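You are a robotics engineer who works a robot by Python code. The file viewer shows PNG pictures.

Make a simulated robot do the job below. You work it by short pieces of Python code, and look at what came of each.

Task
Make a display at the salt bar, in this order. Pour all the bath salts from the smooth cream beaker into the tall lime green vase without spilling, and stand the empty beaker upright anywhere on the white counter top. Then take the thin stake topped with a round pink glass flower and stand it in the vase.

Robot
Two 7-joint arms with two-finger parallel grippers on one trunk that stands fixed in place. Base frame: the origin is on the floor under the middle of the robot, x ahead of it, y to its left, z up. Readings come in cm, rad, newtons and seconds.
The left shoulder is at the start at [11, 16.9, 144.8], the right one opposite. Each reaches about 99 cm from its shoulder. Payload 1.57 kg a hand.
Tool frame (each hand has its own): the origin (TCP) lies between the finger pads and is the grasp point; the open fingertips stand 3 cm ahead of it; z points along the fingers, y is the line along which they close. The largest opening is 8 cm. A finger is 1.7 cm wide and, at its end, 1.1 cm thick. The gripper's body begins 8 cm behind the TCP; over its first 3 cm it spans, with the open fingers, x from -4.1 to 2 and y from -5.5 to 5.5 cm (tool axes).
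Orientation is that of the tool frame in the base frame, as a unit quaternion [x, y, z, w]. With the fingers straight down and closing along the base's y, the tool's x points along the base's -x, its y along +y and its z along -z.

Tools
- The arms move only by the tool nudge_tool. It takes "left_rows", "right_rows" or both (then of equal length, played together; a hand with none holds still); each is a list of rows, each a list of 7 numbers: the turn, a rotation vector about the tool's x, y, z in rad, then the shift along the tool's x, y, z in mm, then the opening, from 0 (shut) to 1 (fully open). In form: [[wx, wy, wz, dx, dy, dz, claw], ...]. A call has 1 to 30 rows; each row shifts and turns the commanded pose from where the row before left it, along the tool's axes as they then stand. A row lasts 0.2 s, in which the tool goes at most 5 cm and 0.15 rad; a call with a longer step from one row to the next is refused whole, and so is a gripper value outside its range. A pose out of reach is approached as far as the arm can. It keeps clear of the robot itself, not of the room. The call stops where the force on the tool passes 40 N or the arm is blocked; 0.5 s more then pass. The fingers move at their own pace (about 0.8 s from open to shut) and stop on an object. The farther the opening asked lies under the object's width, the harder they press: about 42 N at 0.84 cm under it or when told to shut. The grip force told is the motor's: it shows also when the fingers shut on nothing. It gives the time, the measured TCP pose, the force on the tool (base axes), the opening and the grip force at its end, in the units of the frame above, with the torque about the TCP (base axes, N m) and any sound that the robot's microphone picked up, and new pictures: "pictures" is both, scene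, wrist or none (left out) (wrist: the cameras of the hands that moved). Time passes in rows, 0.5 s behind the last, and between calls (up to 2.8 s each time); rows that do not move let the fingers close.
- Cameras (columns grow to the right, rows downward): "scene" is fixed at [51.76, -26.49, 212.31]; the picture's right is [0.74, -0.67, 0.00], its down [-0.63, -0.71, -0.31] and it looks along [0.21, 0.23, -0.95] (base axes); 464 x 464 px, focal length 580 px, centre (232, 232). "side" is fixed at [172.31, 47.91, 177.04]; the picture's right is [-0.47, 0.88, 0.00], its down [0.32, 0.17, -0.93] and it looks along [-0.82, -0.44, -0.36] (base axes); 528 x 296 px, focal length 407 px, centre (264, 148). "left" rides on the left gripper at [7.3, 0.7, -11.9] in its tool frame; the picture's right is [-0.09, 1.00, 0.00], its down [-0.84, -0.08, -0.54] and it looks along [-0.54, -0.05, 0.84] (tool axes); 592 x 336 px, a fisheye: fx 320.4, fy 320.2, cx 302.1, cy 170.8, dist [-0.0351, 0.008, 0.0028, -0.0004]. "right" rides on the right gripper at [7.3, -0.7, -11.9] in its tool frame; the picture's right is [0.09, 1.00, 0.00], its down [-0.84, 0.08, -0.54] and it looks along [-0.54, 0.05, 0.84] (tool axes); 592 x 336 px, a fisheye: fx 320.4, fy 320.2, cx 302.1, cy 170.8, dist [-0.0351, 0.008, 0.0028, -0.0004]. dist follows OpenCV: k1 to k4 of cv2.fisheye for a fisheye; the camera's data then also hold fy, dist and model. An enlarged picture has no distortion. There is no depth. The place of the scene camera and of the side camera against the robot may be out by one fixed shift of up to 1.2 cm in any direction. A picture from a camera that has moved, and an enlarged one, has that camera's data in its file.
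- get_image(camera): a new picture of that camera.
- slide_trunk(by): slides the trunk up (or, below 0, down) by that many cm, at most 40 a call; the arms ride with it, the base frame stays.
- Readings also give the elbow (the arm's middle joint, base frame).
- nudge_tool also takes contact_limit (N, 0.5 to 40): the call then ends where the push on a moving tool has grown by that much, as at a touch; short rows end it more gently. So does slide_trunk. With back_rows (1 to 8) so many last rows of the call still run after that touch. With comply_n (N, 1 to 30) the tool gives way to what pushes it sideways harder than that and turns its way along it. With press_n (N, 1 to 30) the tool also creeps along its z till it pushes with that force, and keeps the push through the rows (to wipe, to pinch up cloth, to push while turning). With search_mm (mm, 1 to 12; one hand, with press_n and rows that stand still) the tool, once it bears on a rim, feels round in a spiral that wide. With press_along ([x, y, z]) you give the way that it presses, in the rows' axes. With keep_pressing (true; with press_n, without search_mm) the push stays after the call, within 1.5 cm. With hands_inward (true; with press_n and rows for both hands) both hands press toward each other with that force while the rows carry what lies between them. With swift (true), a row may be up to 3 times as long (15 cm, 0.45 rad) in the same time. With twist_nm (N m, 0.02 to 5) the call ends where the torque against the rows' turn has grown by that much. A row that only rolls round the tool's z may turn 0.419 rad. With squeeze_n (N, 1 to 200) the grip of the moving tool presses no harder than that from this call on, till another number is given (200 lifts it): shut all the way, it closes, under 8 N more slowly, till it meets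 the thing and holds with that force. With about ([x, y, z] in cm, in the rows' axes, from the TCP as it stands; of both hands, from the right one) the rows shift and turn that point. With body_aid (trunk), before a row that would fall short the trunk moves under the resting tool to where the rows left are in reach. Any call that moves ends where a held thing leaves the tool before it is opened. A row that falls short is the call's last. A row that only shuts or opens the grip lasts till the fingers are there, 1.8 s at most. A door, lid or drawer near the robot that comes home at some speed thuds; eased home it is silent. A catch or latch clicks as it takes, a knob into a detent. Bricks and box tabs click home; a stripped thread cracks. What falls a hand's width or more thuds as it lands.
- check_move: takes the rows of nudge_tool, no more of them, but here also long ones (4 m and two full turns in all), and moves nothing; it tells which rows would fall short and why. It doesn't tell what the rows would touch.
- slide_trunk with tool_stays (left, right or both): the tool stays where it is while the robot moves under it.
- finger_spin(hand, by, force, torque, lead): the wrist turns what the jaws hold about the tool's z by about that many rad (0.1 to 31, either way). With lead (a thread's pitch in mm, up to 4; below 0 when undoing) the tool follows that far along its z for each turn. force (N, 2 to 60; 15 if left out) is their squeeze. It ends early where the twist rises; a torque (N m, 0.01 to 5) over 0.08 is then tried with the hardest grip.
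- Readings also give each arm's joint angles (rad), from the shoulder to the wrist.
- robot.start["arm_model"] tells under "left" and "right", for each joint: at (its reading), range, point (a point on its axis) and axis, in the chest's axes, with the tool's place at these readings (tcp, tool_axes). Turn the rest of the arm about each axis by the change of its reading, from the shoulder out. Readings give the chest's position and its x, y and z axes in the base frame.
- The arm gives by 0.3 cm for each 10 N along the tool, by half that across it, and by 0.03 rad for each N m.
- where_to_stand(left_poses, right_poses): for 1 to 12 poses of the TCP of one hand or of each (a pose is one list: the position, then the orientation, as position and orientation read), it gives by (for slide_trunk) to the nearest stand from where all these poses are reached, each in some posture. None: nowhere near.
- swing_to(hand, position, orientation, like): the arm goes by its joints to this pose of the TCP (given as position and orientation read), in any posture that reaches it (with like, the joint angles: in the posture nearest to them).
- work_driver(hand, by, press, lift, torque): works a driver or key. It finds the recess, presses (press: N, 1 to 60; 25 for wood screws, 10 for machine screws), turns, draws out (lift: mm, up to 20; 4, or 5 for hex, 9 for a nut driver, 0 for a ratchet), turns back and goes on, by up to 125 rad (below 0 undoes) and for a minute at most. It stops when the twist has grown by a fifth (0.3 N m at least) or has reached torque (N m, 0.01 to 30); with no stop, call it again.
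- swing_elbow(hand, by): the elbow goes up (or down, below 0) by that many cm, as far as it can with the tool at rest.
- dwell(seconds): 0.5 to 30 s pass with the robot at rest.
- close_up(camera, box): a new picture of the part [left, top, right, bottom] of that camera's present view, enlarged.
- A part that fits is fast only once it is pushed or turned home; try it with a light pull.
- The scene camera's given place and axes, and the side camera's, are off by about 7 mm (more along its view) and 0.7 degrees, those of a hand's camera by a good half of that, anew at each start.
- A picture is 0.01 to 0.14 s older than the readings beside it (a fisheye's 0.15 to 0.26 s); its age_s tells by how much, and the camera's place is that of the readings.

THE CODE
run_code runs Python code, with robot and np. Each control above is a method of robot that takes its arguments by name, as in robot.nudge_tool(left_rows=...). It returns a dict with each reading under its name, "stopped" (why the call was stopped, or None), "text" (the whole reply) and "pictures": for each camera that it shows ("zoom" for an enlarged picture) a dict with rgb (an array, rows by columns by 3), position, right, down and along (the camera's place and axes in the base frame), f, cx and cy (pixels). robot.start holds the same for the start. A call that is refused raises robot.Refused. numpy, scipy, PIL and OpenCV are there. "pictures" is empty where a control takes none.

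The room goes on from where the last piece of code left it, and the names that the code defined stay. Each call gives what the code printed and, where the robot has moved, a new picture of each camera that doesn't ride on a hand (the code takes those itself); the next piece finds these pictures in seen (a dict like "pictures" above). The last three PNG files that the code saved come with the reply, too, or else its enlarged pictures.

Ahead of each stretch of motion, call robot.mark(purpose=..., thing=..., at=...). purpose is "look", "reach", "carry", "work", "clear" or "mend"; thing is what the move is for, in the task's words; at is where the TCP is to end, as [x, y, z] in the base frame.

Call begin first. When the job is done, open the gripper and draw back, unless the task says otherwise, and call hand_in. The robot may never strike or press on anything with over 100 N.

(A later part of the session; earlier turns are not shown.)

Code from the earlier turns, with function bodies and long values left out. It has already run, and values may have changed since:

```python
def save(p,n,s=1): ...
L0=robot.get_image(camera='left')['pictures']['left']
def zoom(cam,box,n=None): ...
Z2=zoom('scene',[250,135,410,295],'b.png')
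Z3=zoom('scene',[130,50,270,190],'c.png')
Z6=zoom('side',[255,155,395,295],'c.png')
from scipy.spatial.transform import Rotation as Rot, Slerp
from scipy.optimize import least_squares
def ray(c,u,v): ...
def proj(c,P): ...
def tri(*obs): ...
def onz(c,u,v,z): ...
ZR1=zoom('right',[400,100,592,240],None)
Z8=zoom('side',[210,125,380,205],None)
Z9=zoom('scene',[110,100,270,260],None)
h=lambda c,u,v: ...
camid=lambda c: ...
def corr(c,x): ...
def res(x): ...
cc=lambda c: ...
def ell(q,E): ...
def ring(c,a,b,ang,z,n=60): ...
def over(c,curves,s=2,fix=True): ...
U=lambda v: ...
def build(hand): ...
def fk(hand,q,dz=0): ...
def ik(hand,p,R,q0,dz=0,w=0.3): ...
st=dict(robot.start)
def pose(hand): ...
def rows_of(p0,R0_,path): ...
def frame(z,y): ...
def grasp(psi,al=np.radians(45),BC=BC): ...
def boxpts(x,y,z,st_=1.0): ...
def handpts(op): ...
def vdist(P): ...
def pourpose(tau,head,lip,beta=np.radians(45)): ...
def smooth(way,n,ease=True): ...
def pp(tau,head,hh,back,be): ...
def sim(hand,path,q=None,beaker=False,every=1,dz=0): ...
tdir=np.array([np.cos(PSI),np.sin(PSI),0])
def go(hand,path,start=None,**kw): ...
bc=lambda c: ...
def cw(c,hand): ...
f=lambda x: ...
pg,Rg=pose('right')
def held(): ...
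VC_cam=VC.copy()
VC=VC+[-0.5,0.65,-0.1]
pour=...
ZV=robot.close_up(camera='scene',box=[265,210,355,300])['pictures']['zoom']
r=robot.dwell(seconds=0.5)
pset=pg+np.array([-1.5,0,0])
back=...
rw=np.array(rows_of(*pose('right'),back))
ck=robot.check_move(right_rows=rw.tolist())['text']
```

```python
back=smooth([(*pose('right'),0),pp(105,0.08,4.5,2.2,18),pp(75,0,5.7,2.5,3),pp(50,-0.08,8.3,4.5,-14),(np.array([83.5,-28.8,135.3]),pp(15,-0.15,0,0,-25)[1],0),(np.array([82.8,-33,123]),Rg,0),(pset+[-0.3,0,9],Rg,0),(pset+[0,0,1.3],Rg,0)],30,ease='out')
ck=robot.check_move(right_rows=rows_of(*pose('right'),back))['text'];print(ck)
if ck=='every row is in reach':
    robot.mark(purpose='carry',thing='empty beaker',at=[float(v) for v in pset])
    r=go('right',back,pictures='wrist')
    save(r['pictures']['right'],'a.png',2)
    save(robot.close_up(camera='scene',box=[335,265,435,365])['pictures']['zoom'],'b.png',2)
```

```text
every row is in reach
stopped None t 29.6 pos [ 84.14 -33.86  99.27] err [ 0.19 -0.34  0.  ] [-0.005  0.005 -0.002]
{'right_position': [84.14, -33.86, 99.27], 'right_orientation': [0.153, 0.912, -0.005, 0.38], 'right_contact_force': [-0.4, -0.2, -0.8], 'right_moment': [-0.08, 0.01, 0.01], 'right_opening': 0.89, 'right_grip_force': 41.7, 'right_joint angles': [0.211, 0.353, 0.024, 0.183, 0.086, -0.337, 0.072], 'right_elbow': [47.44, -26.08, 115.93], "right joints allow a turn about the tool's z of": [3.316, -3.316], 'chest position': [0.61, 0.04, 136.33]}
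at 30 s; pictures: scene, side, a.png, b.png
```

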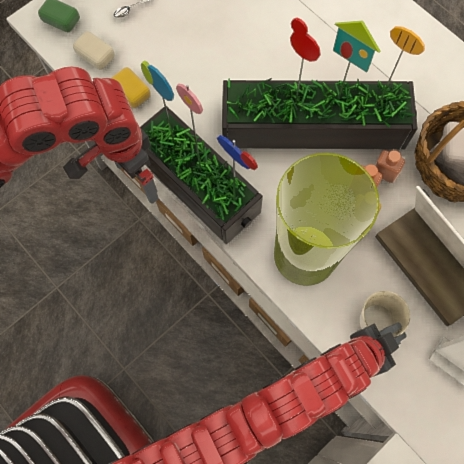

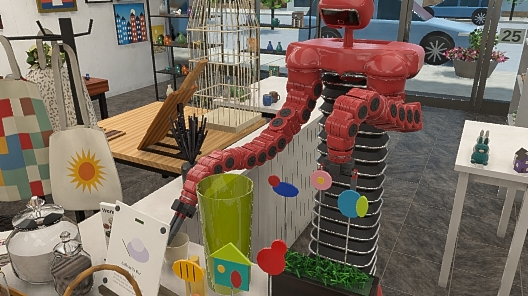

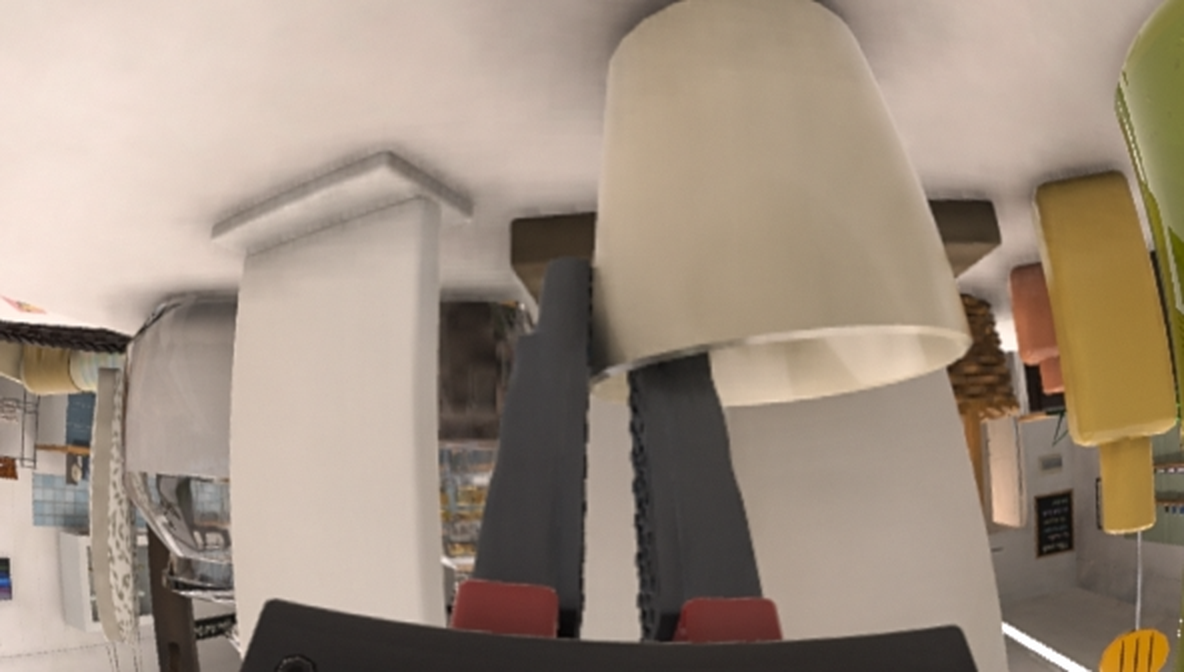

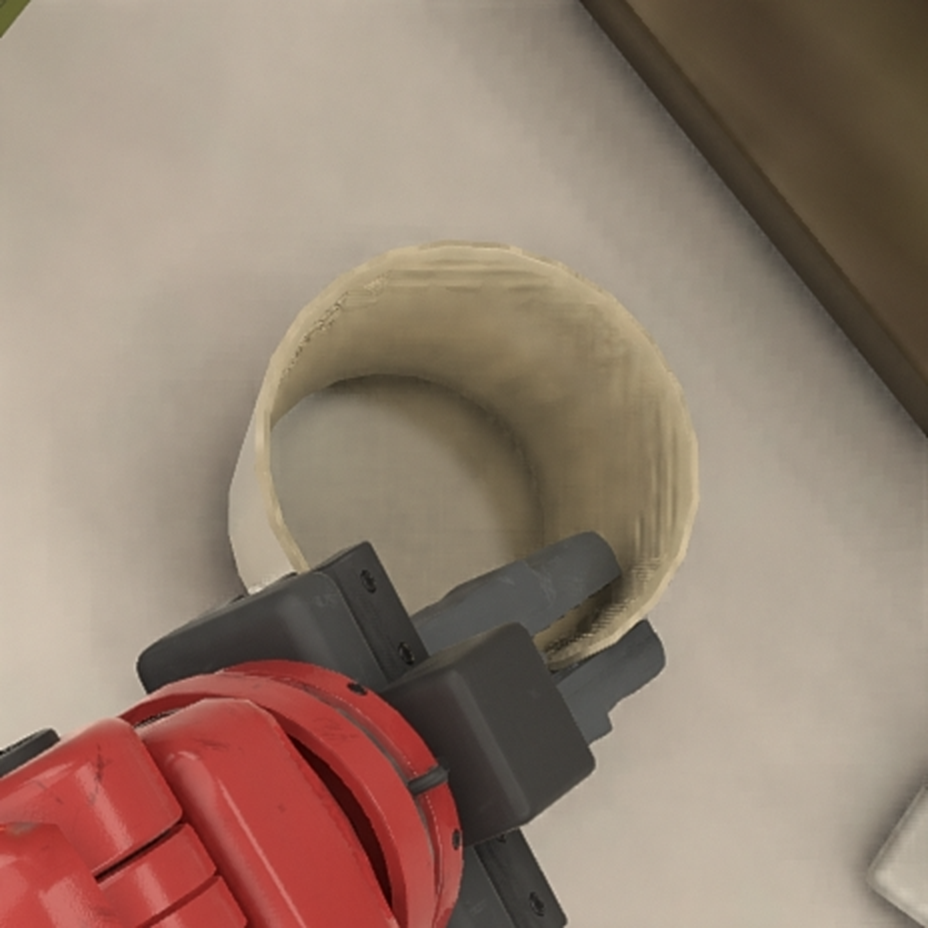

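```python
p,R=pose('right')
r=go('right',[(p-[0,0,d],R,0) for d in(0.4,0.8,1.05,1.25,1.4,1.55)],contact_limit=3)
```

```text
stopped stopped in row 6 (right hand): the force on the tool changed by as much as was asked; the commanded pose now lies on the row's line, as far along as the tool got t 31.6 pos [ 83.91 -33.72  97.96] err [-0.23  0.14  0.24] [ 0.003 -0.    -0.001]
{'right_position': [83.91, -33.72, 97.96], 'right_orientation': [0.154, 0.912, -0.004, 0.38], 'right_contact_force': [-0.9, 0.6, -1.3], 'right_moment': [0.0, 0.03, -0.02], 'right_opening': 0.89, 'right_grip_force': 41.9, 'right_joint angles': [0.213, 0.351, 0.024, 0.175, 0.087, -0.323, 0.068], 'right_elbow': [47.17, -25.8, 115.11], "right joints allow a turn about the tool's z of": [3.316, -3.316], 'chest position': [0.61, 0.05, 136.33], 'stopped in row 6 (right hand)': "the force on the tool changed by as much as was asked; the commanded pose now lies on the row's line, as far along as the tool got"}
at 32 s; pictures: scene, side
```

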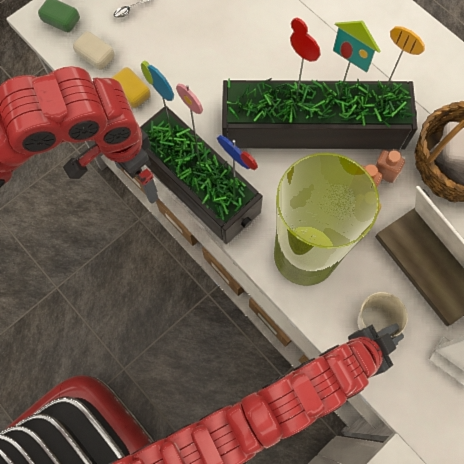

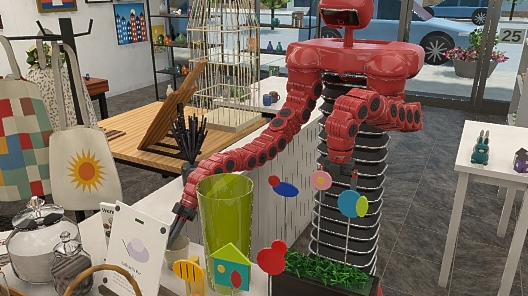

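```python
p,R=pose('right');park=np.array([70,-32,111.]);Rp=Rot.from_euler('z',0.35)*R
ret=[(p,R,0.25),(p,R,0.38)]+smooth([(p,R,0.38),(p+[0,0,3.5]-tdir*1.5,R,0.38),(p+[0,0,7]-tdir*3.5,R,0.38),(park,Rp,1)],10)
ck=robot.check_move(right_rows=rows_of(p,R,ret))['text'];print(ck)
if ck=='every row is in reach':
    robot.mark(purpose='clear',thing='empty beaker',at=park.tolist())
    r=go('right',ret,pictures='wrist');save(r['pictures']['right'],'a.png',2)
    save(robot.close_up(camera='scene',box=[335,265,435,365])['pictures']['zoom'],'b.png',2)
    save(robot.close_up(camera='side',box=[290,160,360,215])['pictures']['zoom'],'c.png',2)
obs=[h(L0,618,400),h(L0,624,598),h(ZR1,640,770),h(ZR1,1105,1184),h(Z9,470,57),h(Z9,523,405),(Z6,253,75),(Z6,249,215),(Z3,191,118),h(Z8,695,305)]
def f(x):
    a=np.array([x[0],x[1],100]);b=np.array([x[2],x[3],133.4]);out=[]
    for c,u,v in obs:
        o,d=ray(cc(c),u,v);out.append(U(np.cross(d,b-a))@(o-a))
    return out
s_=least_squares(f,[79,16,79,16]);print(s_.x,s_.fun)
o,d=ray(cc(Z8),692/2,451/2);print('disc bottom',o+d*(79.4-o[0])/d[0]);o,d=ray(cc(Z8),692/2,329/2);print('disc top',o+d*(79.2-o[0])/d[0])
print('disc ends',onz(cc(Z3),160,118,130),onz(cc(Z3),237,207,130))
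```

```text
every row is in reach
stopped None t 35.0 pos [ 69.85 -32.04 111.2 ] err [-0.15 -0.04  0.2 ] [-0.005 -0.011  0.001]
{'right_position': [69.85, -32.04, 111.2], 'right_orientation': [-0.009, 0.923, 0.06, 0.38], 'right_contact_force': [-0.7, -0.4, -0.4], 'right_moment': [-0.03, 0.01, 0.03], 'right_opening': 7.99, 'right_grip_force': 0.1, 'right_joint angles': [0.489, 0.244, -0.033, 0.482, 0.414, -0.649, -0.185], 'right_elbow': [39.59, -30.38, 114.88], "right joints allow a turn about the tool's z of": [3.665, -2.967], 'chest position': [0.34, 0.03, 136.22]}
[79.014 16.647 79.101 16.249] [ 0.069 -0.12   0.069 -0.091 -0.018 -0.014 -0.2    0.049  0.022  0.078]
disc bottom [ 79.4    16.668 126.737]
disc top [ 79.2    16.293 132.319]
disc ends [ 79.299  19.311 130.   ] [ 78.844  13.036 130.   ]
at 35 s; pictures: scene, side, a.png, b.png, c.png
```

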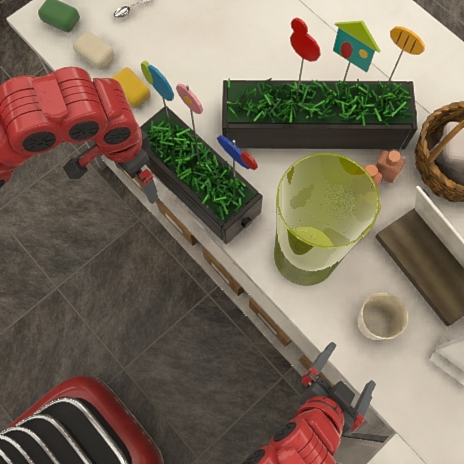

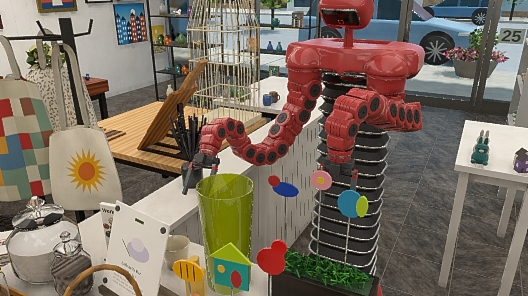

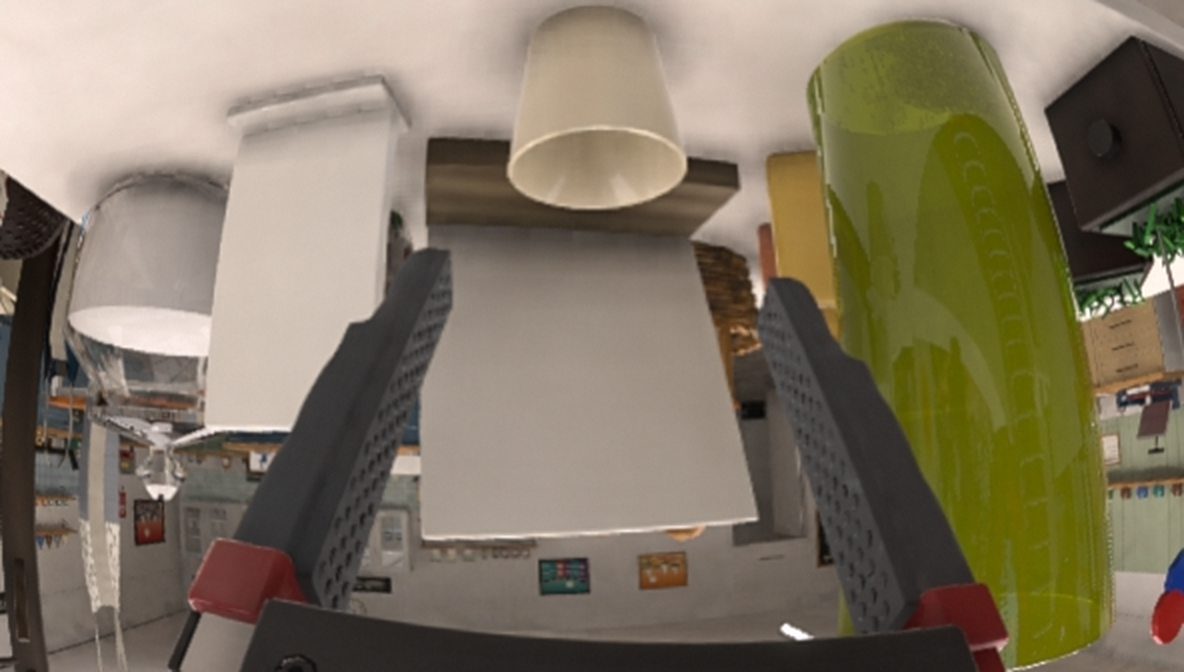

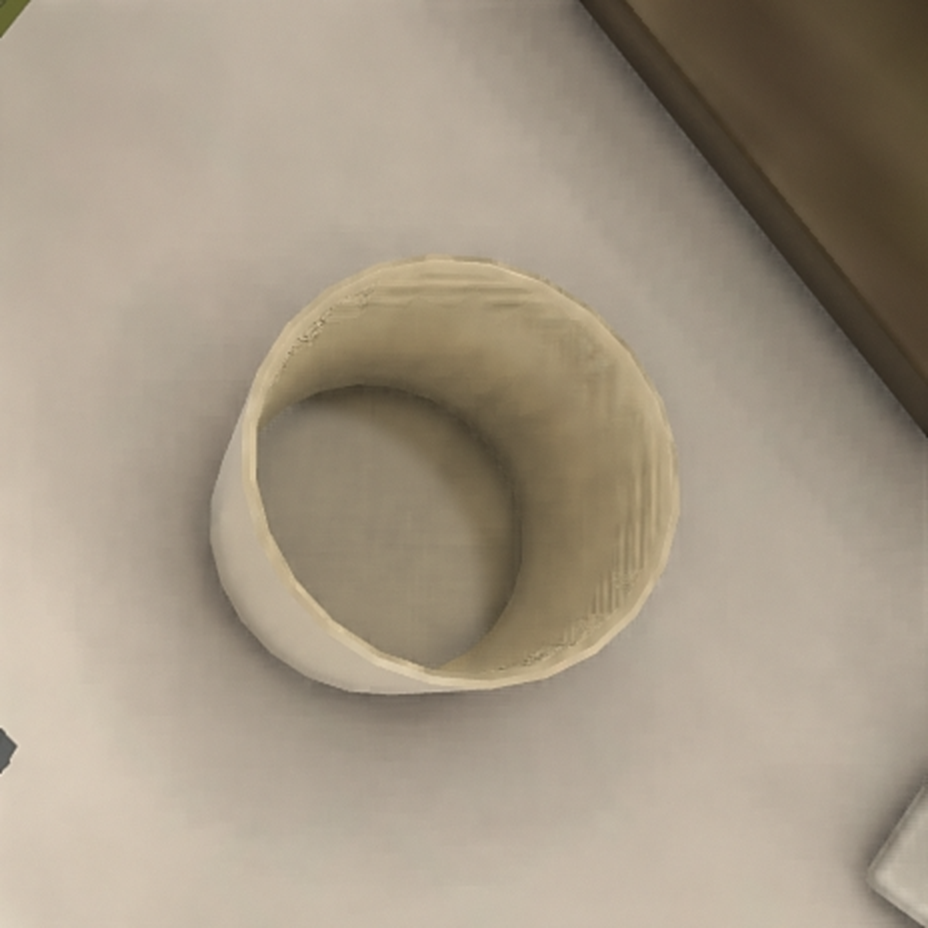

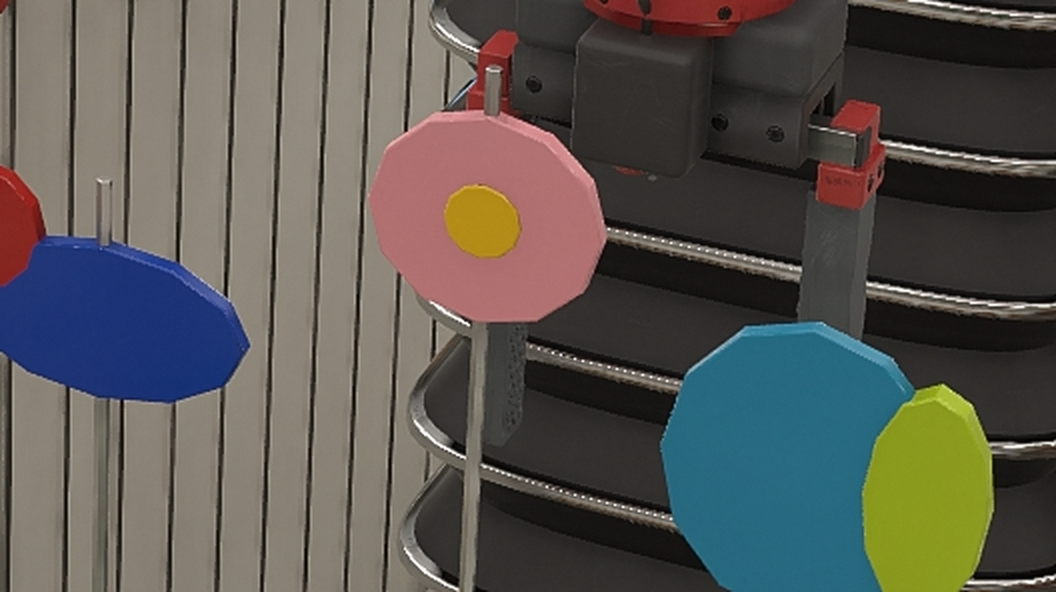

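```python
TH=np.radians(40)
SG=np.array([79.0,16.45,124.4])
def Rs(head,th=TH):return Rot.from_euler('z',head)*frame([np.cos(th),0,-np.sin(th)],[0,1,0])
def tp(g,R,o=0):return (np.array(g,float)-R.apply([0,0,1.4]),R,o)
for dz in(0,6,12):
    q=np.array(st['left_joint angles']);print('dz',dz)
    for g,hd,th in[(SG,-0.1,40),(SG+[0,0,12],-0.1,40),(SG+[-1,0,25],-0.2,35),([76,10,161],-0.3,25),([76,0,161],-0.4,25),([77,-6,160],-0.45,25),([80,-7,145],-0.45,28),([83,-8.5,132],-0.45,37),([84.8,-9.5,124],-0.45,40),([90,-12,124],-0.45,48)]:
        p,R,_=tp(g,Rs(hd,np.radians(th)));q,e=ik('left',p,R,q,dz);print(g,th,q.round(2),round(e,2))
    p,R,_=tp([84.8,-9.5,160],Rs(-0.4));q,e=ik('left',p,R,q,dz);print('vertical over vase',q.round(2),round(e,2))
```

```text
dz 0
[ 79.    16.45 124.4 ] 40 [ 0.72  0.38 -0.63  0.31 -0.57 -0.56 -0.15] 0.01
[ 79.    16.45 136.4 ] 40 [ 0.62  0.53 -0.43  0.29 -0.1  -0.62  0.08] 0.01
[ 78.    16.45 149.4 ] 35 [ 0.43  0.65 -0.18  0.24  0.32 -0.63  0.05] 0.01
[76, 10, 161] 25 [-0.    0.65  0.03  0.29  0.33 -0.64 -0.03] 3.08
[76, 0, 161] 25 [-0.18  0.65  0.02  0.28  0.23 -0.62 -0.04] 3.48
[77, -6, 160] 25 [-0.28  0.65  0.01  0.26  0.17 -0.58 -0.05] 3.64
[80, -7, 145] 28 [-0.28  0.57  0.01  0.27  0.17 -0.56 -0.07] 0.0
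[83, -8.5, 132] 37 [-0.29  0.52  0.    0.23  0.13 -0.52 -0.1 ] 0.0
[84.8, -9.5, 124] 40 [-0.3   0.5  -0.    0.19  0.11 -0.46 -0.12] 0.0
[90, -12, 124] 48 [-0.33  0.62  0.   -0.01  0.09 -0.33 -0.14] 4.65
vertical over vase [-0.33  0.65  0.    0.2   0.06 -0.54 -0.04] 12.42
dz 6
[ 79.    16.45 124.4 ] 40 [ 0.13  0.32 -0.12  0.43 -0.07 -0.61 -0.14] 0.0
[ 79.    16.45 136.4 ] 40 [ 0.17  0.43 -0.14  0.39 -0.04 -0.67 -0.08] 0.0
[ 78.    16.45 149.4 ] 35 [ 0.27  0.55 -0.12  0.33  0.23 -0.67 -0.02] 0.0
[76, 10, 161] 25 [ 0.24  0.63 -0.12  0.3   0.33 -0.64  0.05] 0.0
[76, 0, 161] 25 [ 0.14  0.65 -0.17  0.26  0.26 -0.6   0.08] 0.0
[77, -6, 160] 25 [-0.05  0.65 -0.12  0.23  0.19 -0.57  0.04] 0.01
[80, -7, 145] 28 [-0.11  0.5  -0.13  0.32  0.06 -0.56 -0.05] 0.0
[83, -8.5, 132] 37 [-0.13  0.46 -0.13  0.26  0.03 -0.5  -0.08] 0.0
[84.8, -9.5, 124] 40 [-0.14  0.45 -0.12  0.2   0.03 -0.43 -0.09] 0.0
[90, -12, 124] 48 [-0.33  0.59  0.   -0.01  0.1  -0.31 -0.15] 4.1
vertical over vase [-0.33  0.65  0.    0.18  0.06 -0.53 -0.04] 8.87
dz 12
[ 79.    16.45 124.4 ] 40 [ 0.13  0.28 -0.12  0.43 -0.06 -0.56 -0.16] 0.0
[ 79.    16.45 136.4 ] 40 [ 0.14  0.37 -0.13  0.42 -0.06 -0.65 -0.11] 0.0
[ 78.    16.45 149.4 ] 35 [ 0.28  0.48 -0.16  0.39  0.12 -0.68 -0.08] 0.0
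[76, 10, 161] 25 [ 0.29  0.55 -0.19  0.37  0.21 -0.66  0.02] 0.0
[76, 0, 161] 25 [ 0.2   0.56 -0.26  0.33  0.11 -0.62  0.05] 0.0
[77, -6, 160] 25 [ 0.16  0.58 -0.29  0.29  0.07 -0.57  0.07] 0.0
[80, -7, 145] 28 [ 0.04  0.44 -0.29  0.34 -0.12 -0.53 -0.1 ] 0.0
[83, -8.5, 132] 37 [ 0.04  0.42 -0.26  0.25 -0.11 -0.46 -0.09] 0.0
[84.8, -9.5, 124] 40 [ 0.02  0.43 -0.24  0.16 -0.08 -0.37 -0.07] 0.0
[90, -12, 124] 48 [-0.33  0.56  0.   -0.01  0.11 -0.27 -0.16] 4.01
vertical over vase [-0.33  0.65  0.    0.15  0.06 -0.51 -0.05] 5.61
at 35 s; pictures: none, as the robot has not moved
```

```python
Rsg=Rs(-0.05);psg=tp(SG,Rsg)[0]
lre=smooth([(*pose('left'),1),(psg+[-4.5,0.2,0],Rsg,0.4)],9)
ck=robot.check_move(left_rows=rows_of(*pose('left'),lre+[(psg,Rsg,0.4)]))['text'];print(ck)
if ck=='every row is in reach':
    robot.mark(purpose='reach',thing='thin stake with the round pink glass flower',at=psg.tolist())
    r=go('left',lre,pictures='wrist');WL1=cw(r['pictures']['left'],'left')
    stem=np.linspace([79.01,16.65,100],[79.1,16.25,133.4],30)
    p,R=pose('left');o=st['left_opening']/2
    tips=[R.apply(np.array([[.85,s*o,-3],[.85,s*o,3],[-.85,s*o,3],[-.85,s*o,-3]]))+p for s in(1,-1)]
    over(WL1,[stem,SG[None]]+tips,2,False).save('a.png')
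    over(robot.close_up(camera='side',box=[285,150,375,215])['pictures']['zoom'],[stem,SG[None]]+tips).save('b.png')
    over(robot.close_up(camera='scene',box=[120,65,220,165])['pictures']['zoom'],[stem,SG[None]]+tips).save('c.png')
```

```text
left hand would fall short: row 4, 5, 6, 7, 8, 9 (row 4: joint 3, 6 at its end (1 is at the shoulder); short by 1.3 cm and 0.122 rad; another posture of the arm reaches the last pose; with body_aid the robot looks for a place from which the rows are in reach)
at 35 s; pictures: scene, side
```

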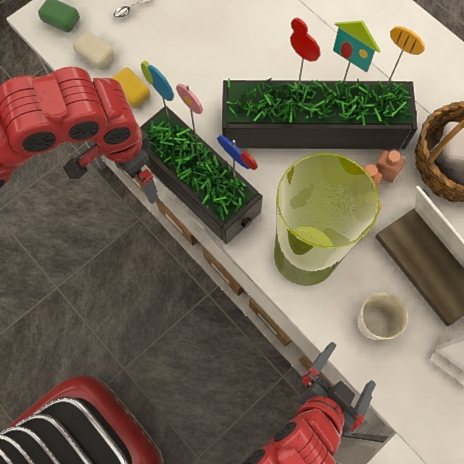

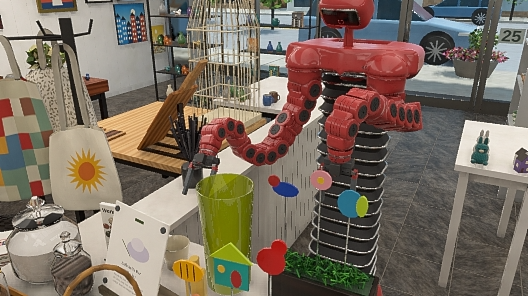

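```python
cands={}
for hd in(-0.05,-0.15,-0.25,0.1):
  for dzp in(0,-2.5):
    Rsg=Rs(hd);psg=tp(SG,Rsg)[0];dv=np.array([np.cos(hd),np.sin(hd),0])
    pre=psg-dv*3.3+[0,0,dzp]
    lre=smooth([(*pose('left'),1),(np.array([70.3,17,119.5]),Rs(hd*0.4,np.radians(73)),0.7),(pre,Rsg,0.4)],10)
    cands[hd,dzp]=lre
    print(hd,dzp,robot.check_move(left_rows=rows_of(*pose('left'),lre+[(psg,Rsg,0.4)]))['text'])
q=sim('left',cands[-0.15,-2.5])
stem=np.linspace([79.01,16.65,100],[79.1,16.25,133.4],30)
obst=np.vstack([stem,boxpts((78.6,79.6),(13.2,19.4),(126.7,132.3),.5),boxpts((78,79.6),(21,29),(120,128),.5),boxpts((79,80.5),(0,11),(121,129),.5)])
from scipy.spatial import cKDTree
T=cKDTree(obst)
print([T.query(R.apply(handpts(g*8))+p)[0].min().round(1) for p,R,g in cands[-0.15,-2.5]])
```

```text
-0.05 0 every row is in reach
-0.05 -2.5 every row is in reach
-0.15 0 every row is in reach
-0.15 -2.5 every row is in reach
-0.25 0 every row is in reach
-0.25 -2.5 every row is in reach
0.1 0 every row is in reach
0.1 -2.5 every row is in reach
0 [ 66.1  16.9 118.7] [ 0.83  0.65 -0.52  0.08  0.34 -0.67  0.33] 0.0 hand 17.5 arm 23.7
1 [ 67.5  16.9 118.9] [ 0.87  0.64 -0.54  0.08  0.32 -0.65  0.32] 0.0 hand 17.3 arm 23.9
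2 [ 69.1  17.  119.2] [ 0.93  0.64 -0.58  0.09  0.3  -0.62  0.31] 0.0 hand 17.0 arm 24.3
3 [ 70.5  17.  119.6] [ 1.01  0.64 -0.62  0.1   0.27 -0.58  0.3 ] 0.0 hand 17.0 arm 24.7
4 [ 71.7  17.  120.1] [ 0.9   0.49 -0.63  0.21 -0.21 -0.66  0.14] 0.02 hand 17.1 arm 25.2
5 [ 72.6  17.1 120.6] [ 0.78  0.42 -0.63  0.28 -0.49 -0.67 -0.06] 0.01 hand 16.8 arm 25.9
6 [ 73.4  17.1 121.3] [ 0.69  0.37 -0.63  0.33 -0.63 -0.65 -0.2 ] 0.0 hand 16.5 arm 26.6
7 [ 74.   17.1 122. ] [ 0.62  0.34 -0.63  0.37 -0.71 -0.63 -0.32] 0.0 hand 16.3 arm 27.2
8 [ 74.5  17.1 122.5] [ 0.58  0.32 -0.63  0.39 -0.73 -0.6  -0.4 ] 0.0 hand 16.2 arm 27.6
9 [ 74.7  17.1 122.8] [ 0.56  0.31 -0.63  0.4  -0.73 -0.59 -0.44] 0.0 hand 16.1 arm 27.8
[np.float64(8.1), np.float64(7.3), np.float64(6.4), np.float64(5.7), np.float64(4.6), np.float64(3.2), np.float64(2.0), np.float64(1.4), np.float64(1.3), np.float64(1.4)]
at 35 s; pictures: scene, side
```

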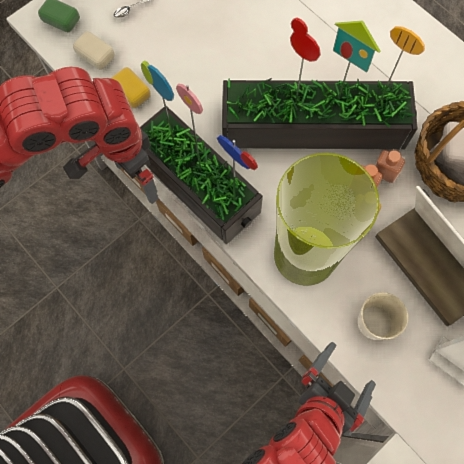

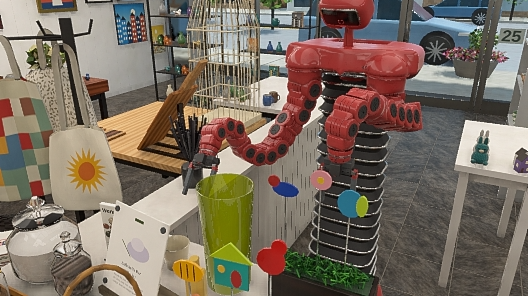

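```python
hd=-0.06;Rsg=Rs(hd);psg=tp(SG,Rsg)[0];dv=np.array([np.cos(hd),np.sin(hd),0])
lre=smooth([(*pose('left'),1),(np.array([70.0,16.9,119.5]),Rs(hd*0.4,np.radians(73)),0.55),(psg-dv*3.7+[0,0,-1.3],Rsg,0.32)],11)
print([T.query(R.apply(handpts(g*8))+p)[0].min().round(1) for p,R,g in lre])
ck=robot.check_move(left_rows=rows_of(*pose('left'),lre+[(psg,Rsg,0.32)]))['text'];print(ck)
if ck=='every row is in reach':
    robot.mark(purpose='reach',thing='thin stake with the round pink glass flower',at=psg.tolist())
    r=go('left',lre,pictures='wrist');WL1=cw(r['pictures']['left'],'left')
    p,R=pose('left');o=st['left_opening']/2
    tips=[R.apply(np.array([[.85,s*o,-3],[.85,s*o,3],[-.85,s*o,3],[-.85,s*o,-3]]))+p for s in(1,-1)]
    over(WL1,[stem,SG[None]]+tips,2,False).save('a.png')
    over(robot.close_up(camera='side',box=[285,150,375,215])['pictures']['zoom'],[stem,SG[None]]+tips).save('b.png')
    over(robot.close_up(camera='scene',box=[120,65,220,165])['pictures']['zoom'],[stem,SG[None]]+tips).save('c.png')
```

```text
[np.float64(8.2), np.float64(7.6), np.float64(6.9), np.float64(6.3), np.float64(5.7), np.float64(4.4), np.float64(3.3), np.float64(2.6), np.float64(2.1), np.float64(2.0), np.float64(1.9)]
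every row is in reach
stopped None t 37.8 pos [ 74.18  16.9  123.8 ] err [-0.056  0.164 -0.2  ] [-0.002  0.004 -0.003]
{'left_position': [74.18, 16.9, 123.8], 'left_orientation': [0.028, 0.907, -0.014, 0.421], 'left_contact_force': [0.4, -0.1, 0.3], 'left_moment': [-0.01, 0.02, -0.02], 'left_opening': 2.67, 'left_grip_force': 0.1, 'left_joint angles': [0.389, 0.325, -0.541, 0.442, -0.77, -0.62, -0.386], 'left_elbow': [42.64, 11.59, 126.15], "left joints allow a turn about the tool's z of": [2.793, -3.316], 'chest position': [0.33, 0.0, 136.17]}
at 38 s; pictures: scene, side, a.png, b.png, c.png
```

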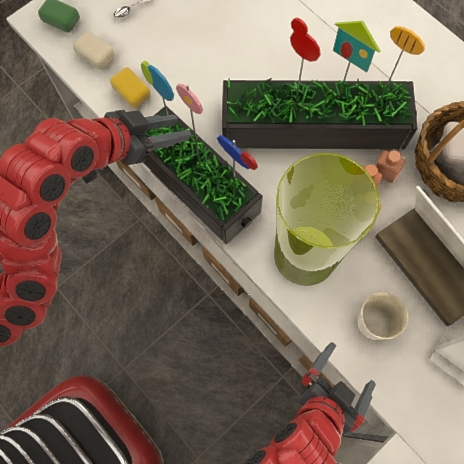

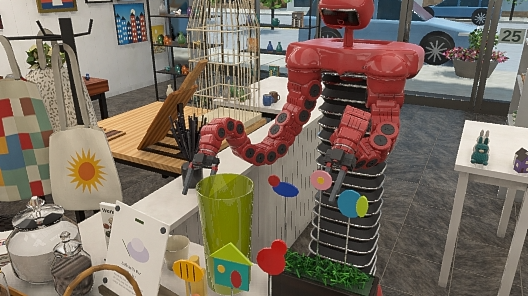

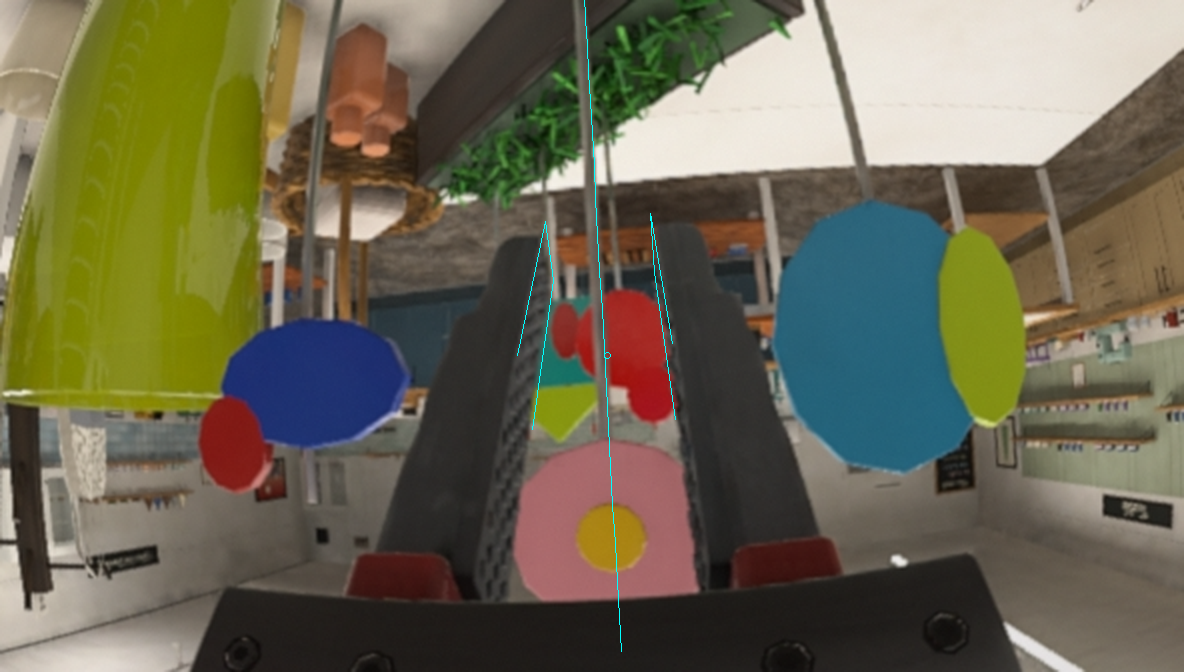

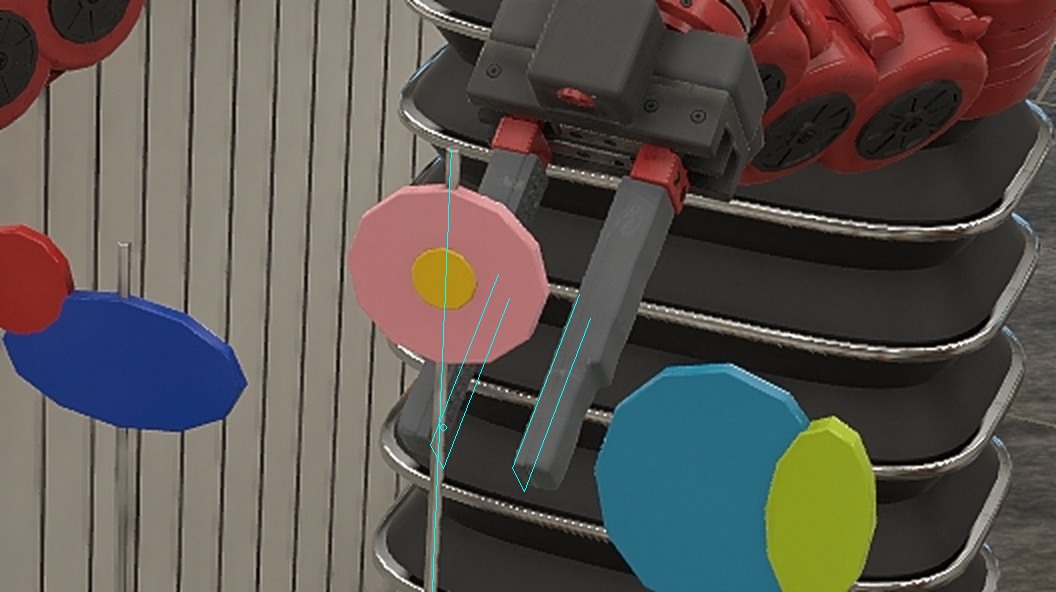

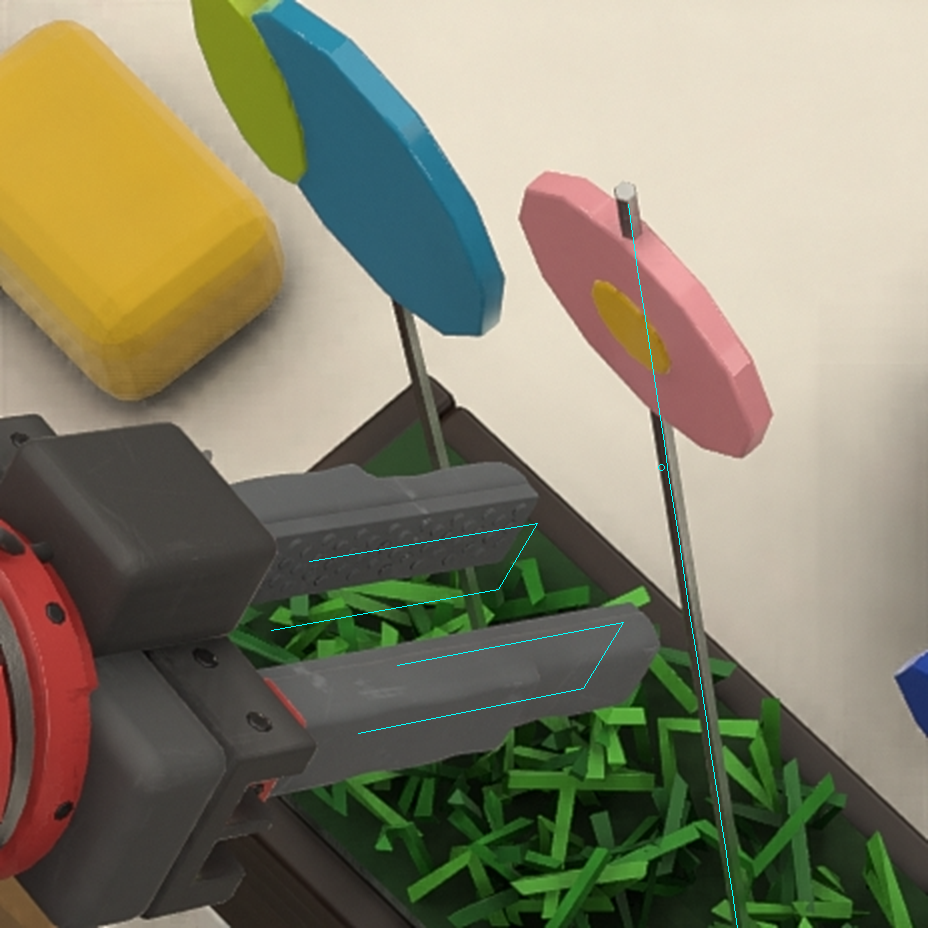

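```python
SG=np.array([78.8,16.15,124.3]);psg=tp(SG,Rsg)[0]
r=go('left',smooth([(*pose('left'),0.32),(psg,Rsg,0.25)],5),pictures='wrist');WL2=cw(r['pictures']['left'],'left')
over(WL2,[SG[None]],2,False).save('a.png')
save(robot.close_up(camera='side',box=[285,150,375,215])['pictures']['zoom'],'b.png',2)
save(robot.close_up(camera='scene',box=[140,65,240,165])['pictures']['zoom'],'c.png',2)
```

```text
stopped None t 39.9 pos [ 77.58  16.04 125.33] err [-0.149 -0.174  0.13 ] [-0.    -0.005 -0.002]
{'left_position': [77.58, 16.04, 125.33], 'left_orientation': [0.028, 0.905, -0.013, 0.425], 'left_contact_force': [0.1, 0.4, 1.5], 'left_moment': [0.0, -0.02, -0.03], 'left_opening': 2.05, 'left_grip_force': 0.1, 'left_joint angles': [0.492, 0.363, -0.529, 0.374, -0.618, -0.59, -0.206], 'left_elbow': [44.73, 13.93, 127.61], "left joints allow a turn about the tool's z of": [2.793, -3.142], 'chest position': [0.33, 0.0, 136.17]}
at 40 s; pictures: scene, side, a.png, b.png, c.png
```

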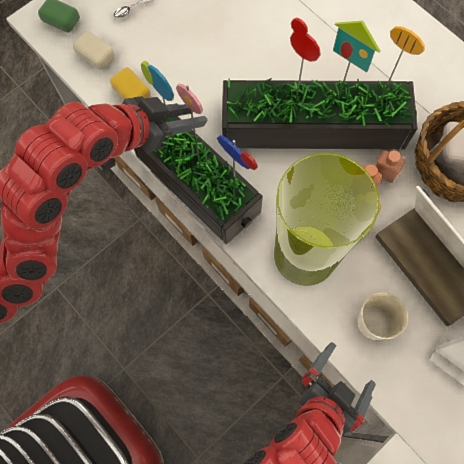

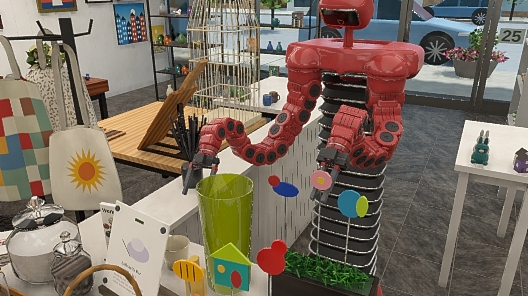

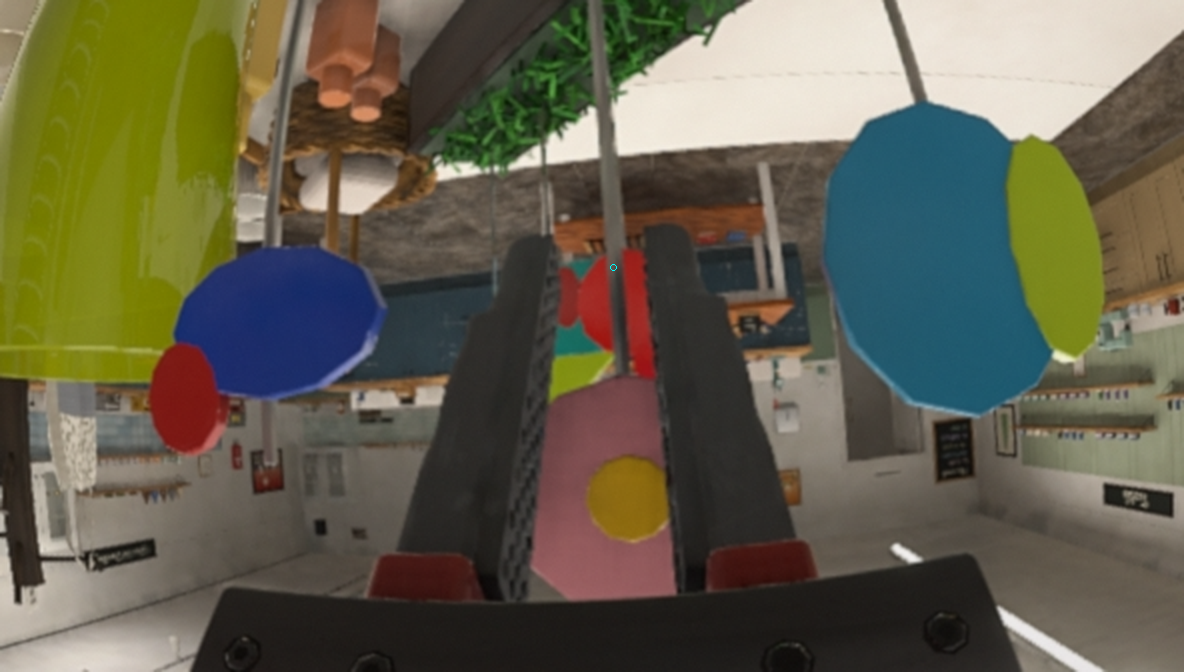

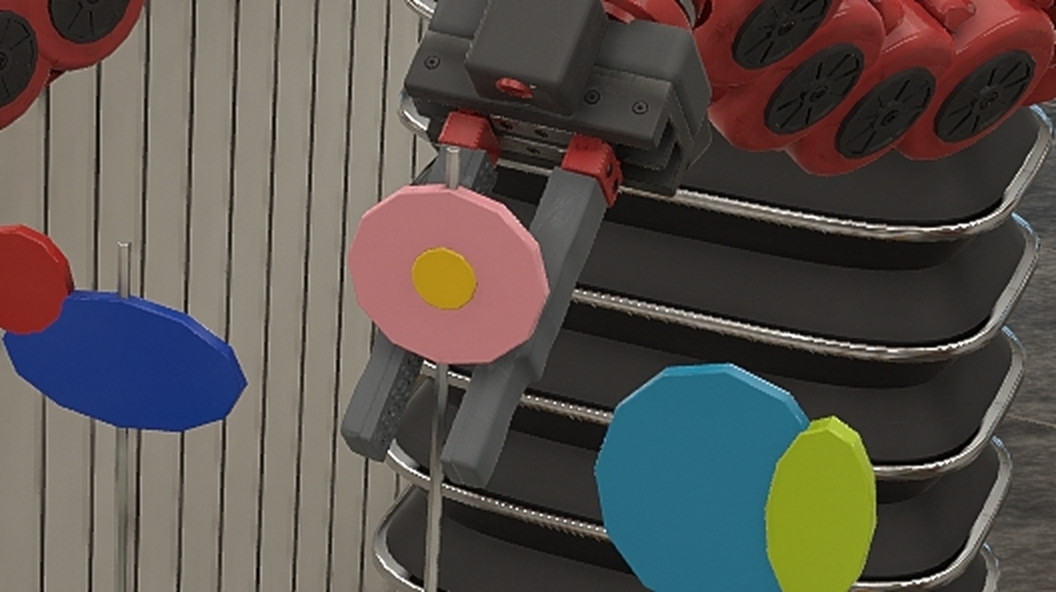

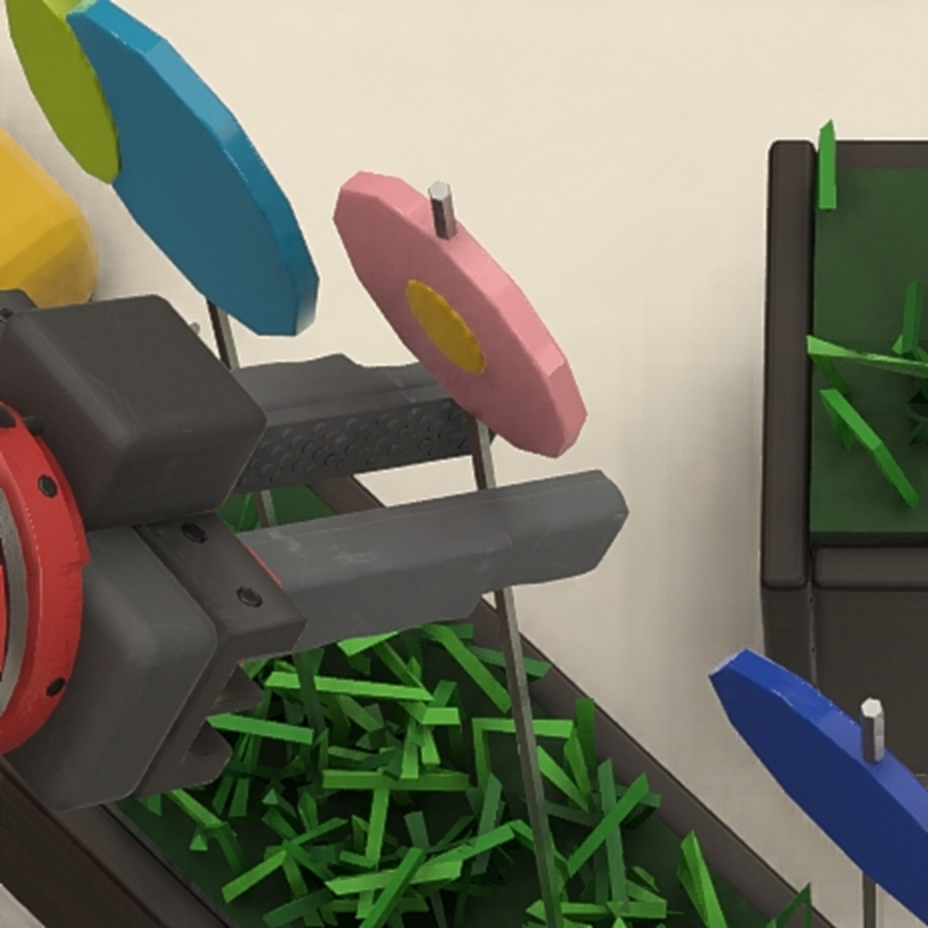

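```python
p,R=pose('left');p2=p+[0.1,0.25,0]
r=go('left',[(p2,R,0.2),(p2,R,0.0),(p2,R,0.0)],pictures='wrist')
save(r['pictures']['left'],'a.png',2)
save(robot.close_up(camera='scene',box=[140,65,240,165])['pictures']['zoom'],'c.png',2)
```

```text
stopped None t 40.8 pos [ 77.79  16.52 125.36] err [0.11 0.23 0.03] [0.002 0.002 0.001]
{'left_position': [77.79, 16.52, 125.36], 'left_orientation': [0.028, 0.905, -0.012, 0.424], 'left_contact_force': [-0.2, 0.3, 0.7], 'left_mean force': [-0.21, 0.07, 0.3], 'left_moment': [0.02, 0.0, 0.0], 'left_opening': 0.22, 'left_grip_force': 41.4, 'left_joint angles': [0.501, 0.367, -0.527, 0.372, -0.602, -0.592, -0.206], 'left_elbow': [44.98, 14.31, 127.88], 'right_mean force': [-0.1, -0.18, 0.19], "left joints allow a turn about the tool's z of": [2.793, -3.142], 'chest position': [0.33, -0.01, 136.17]}
at 41 s; pictures: scene, side, a.png, c.png
```

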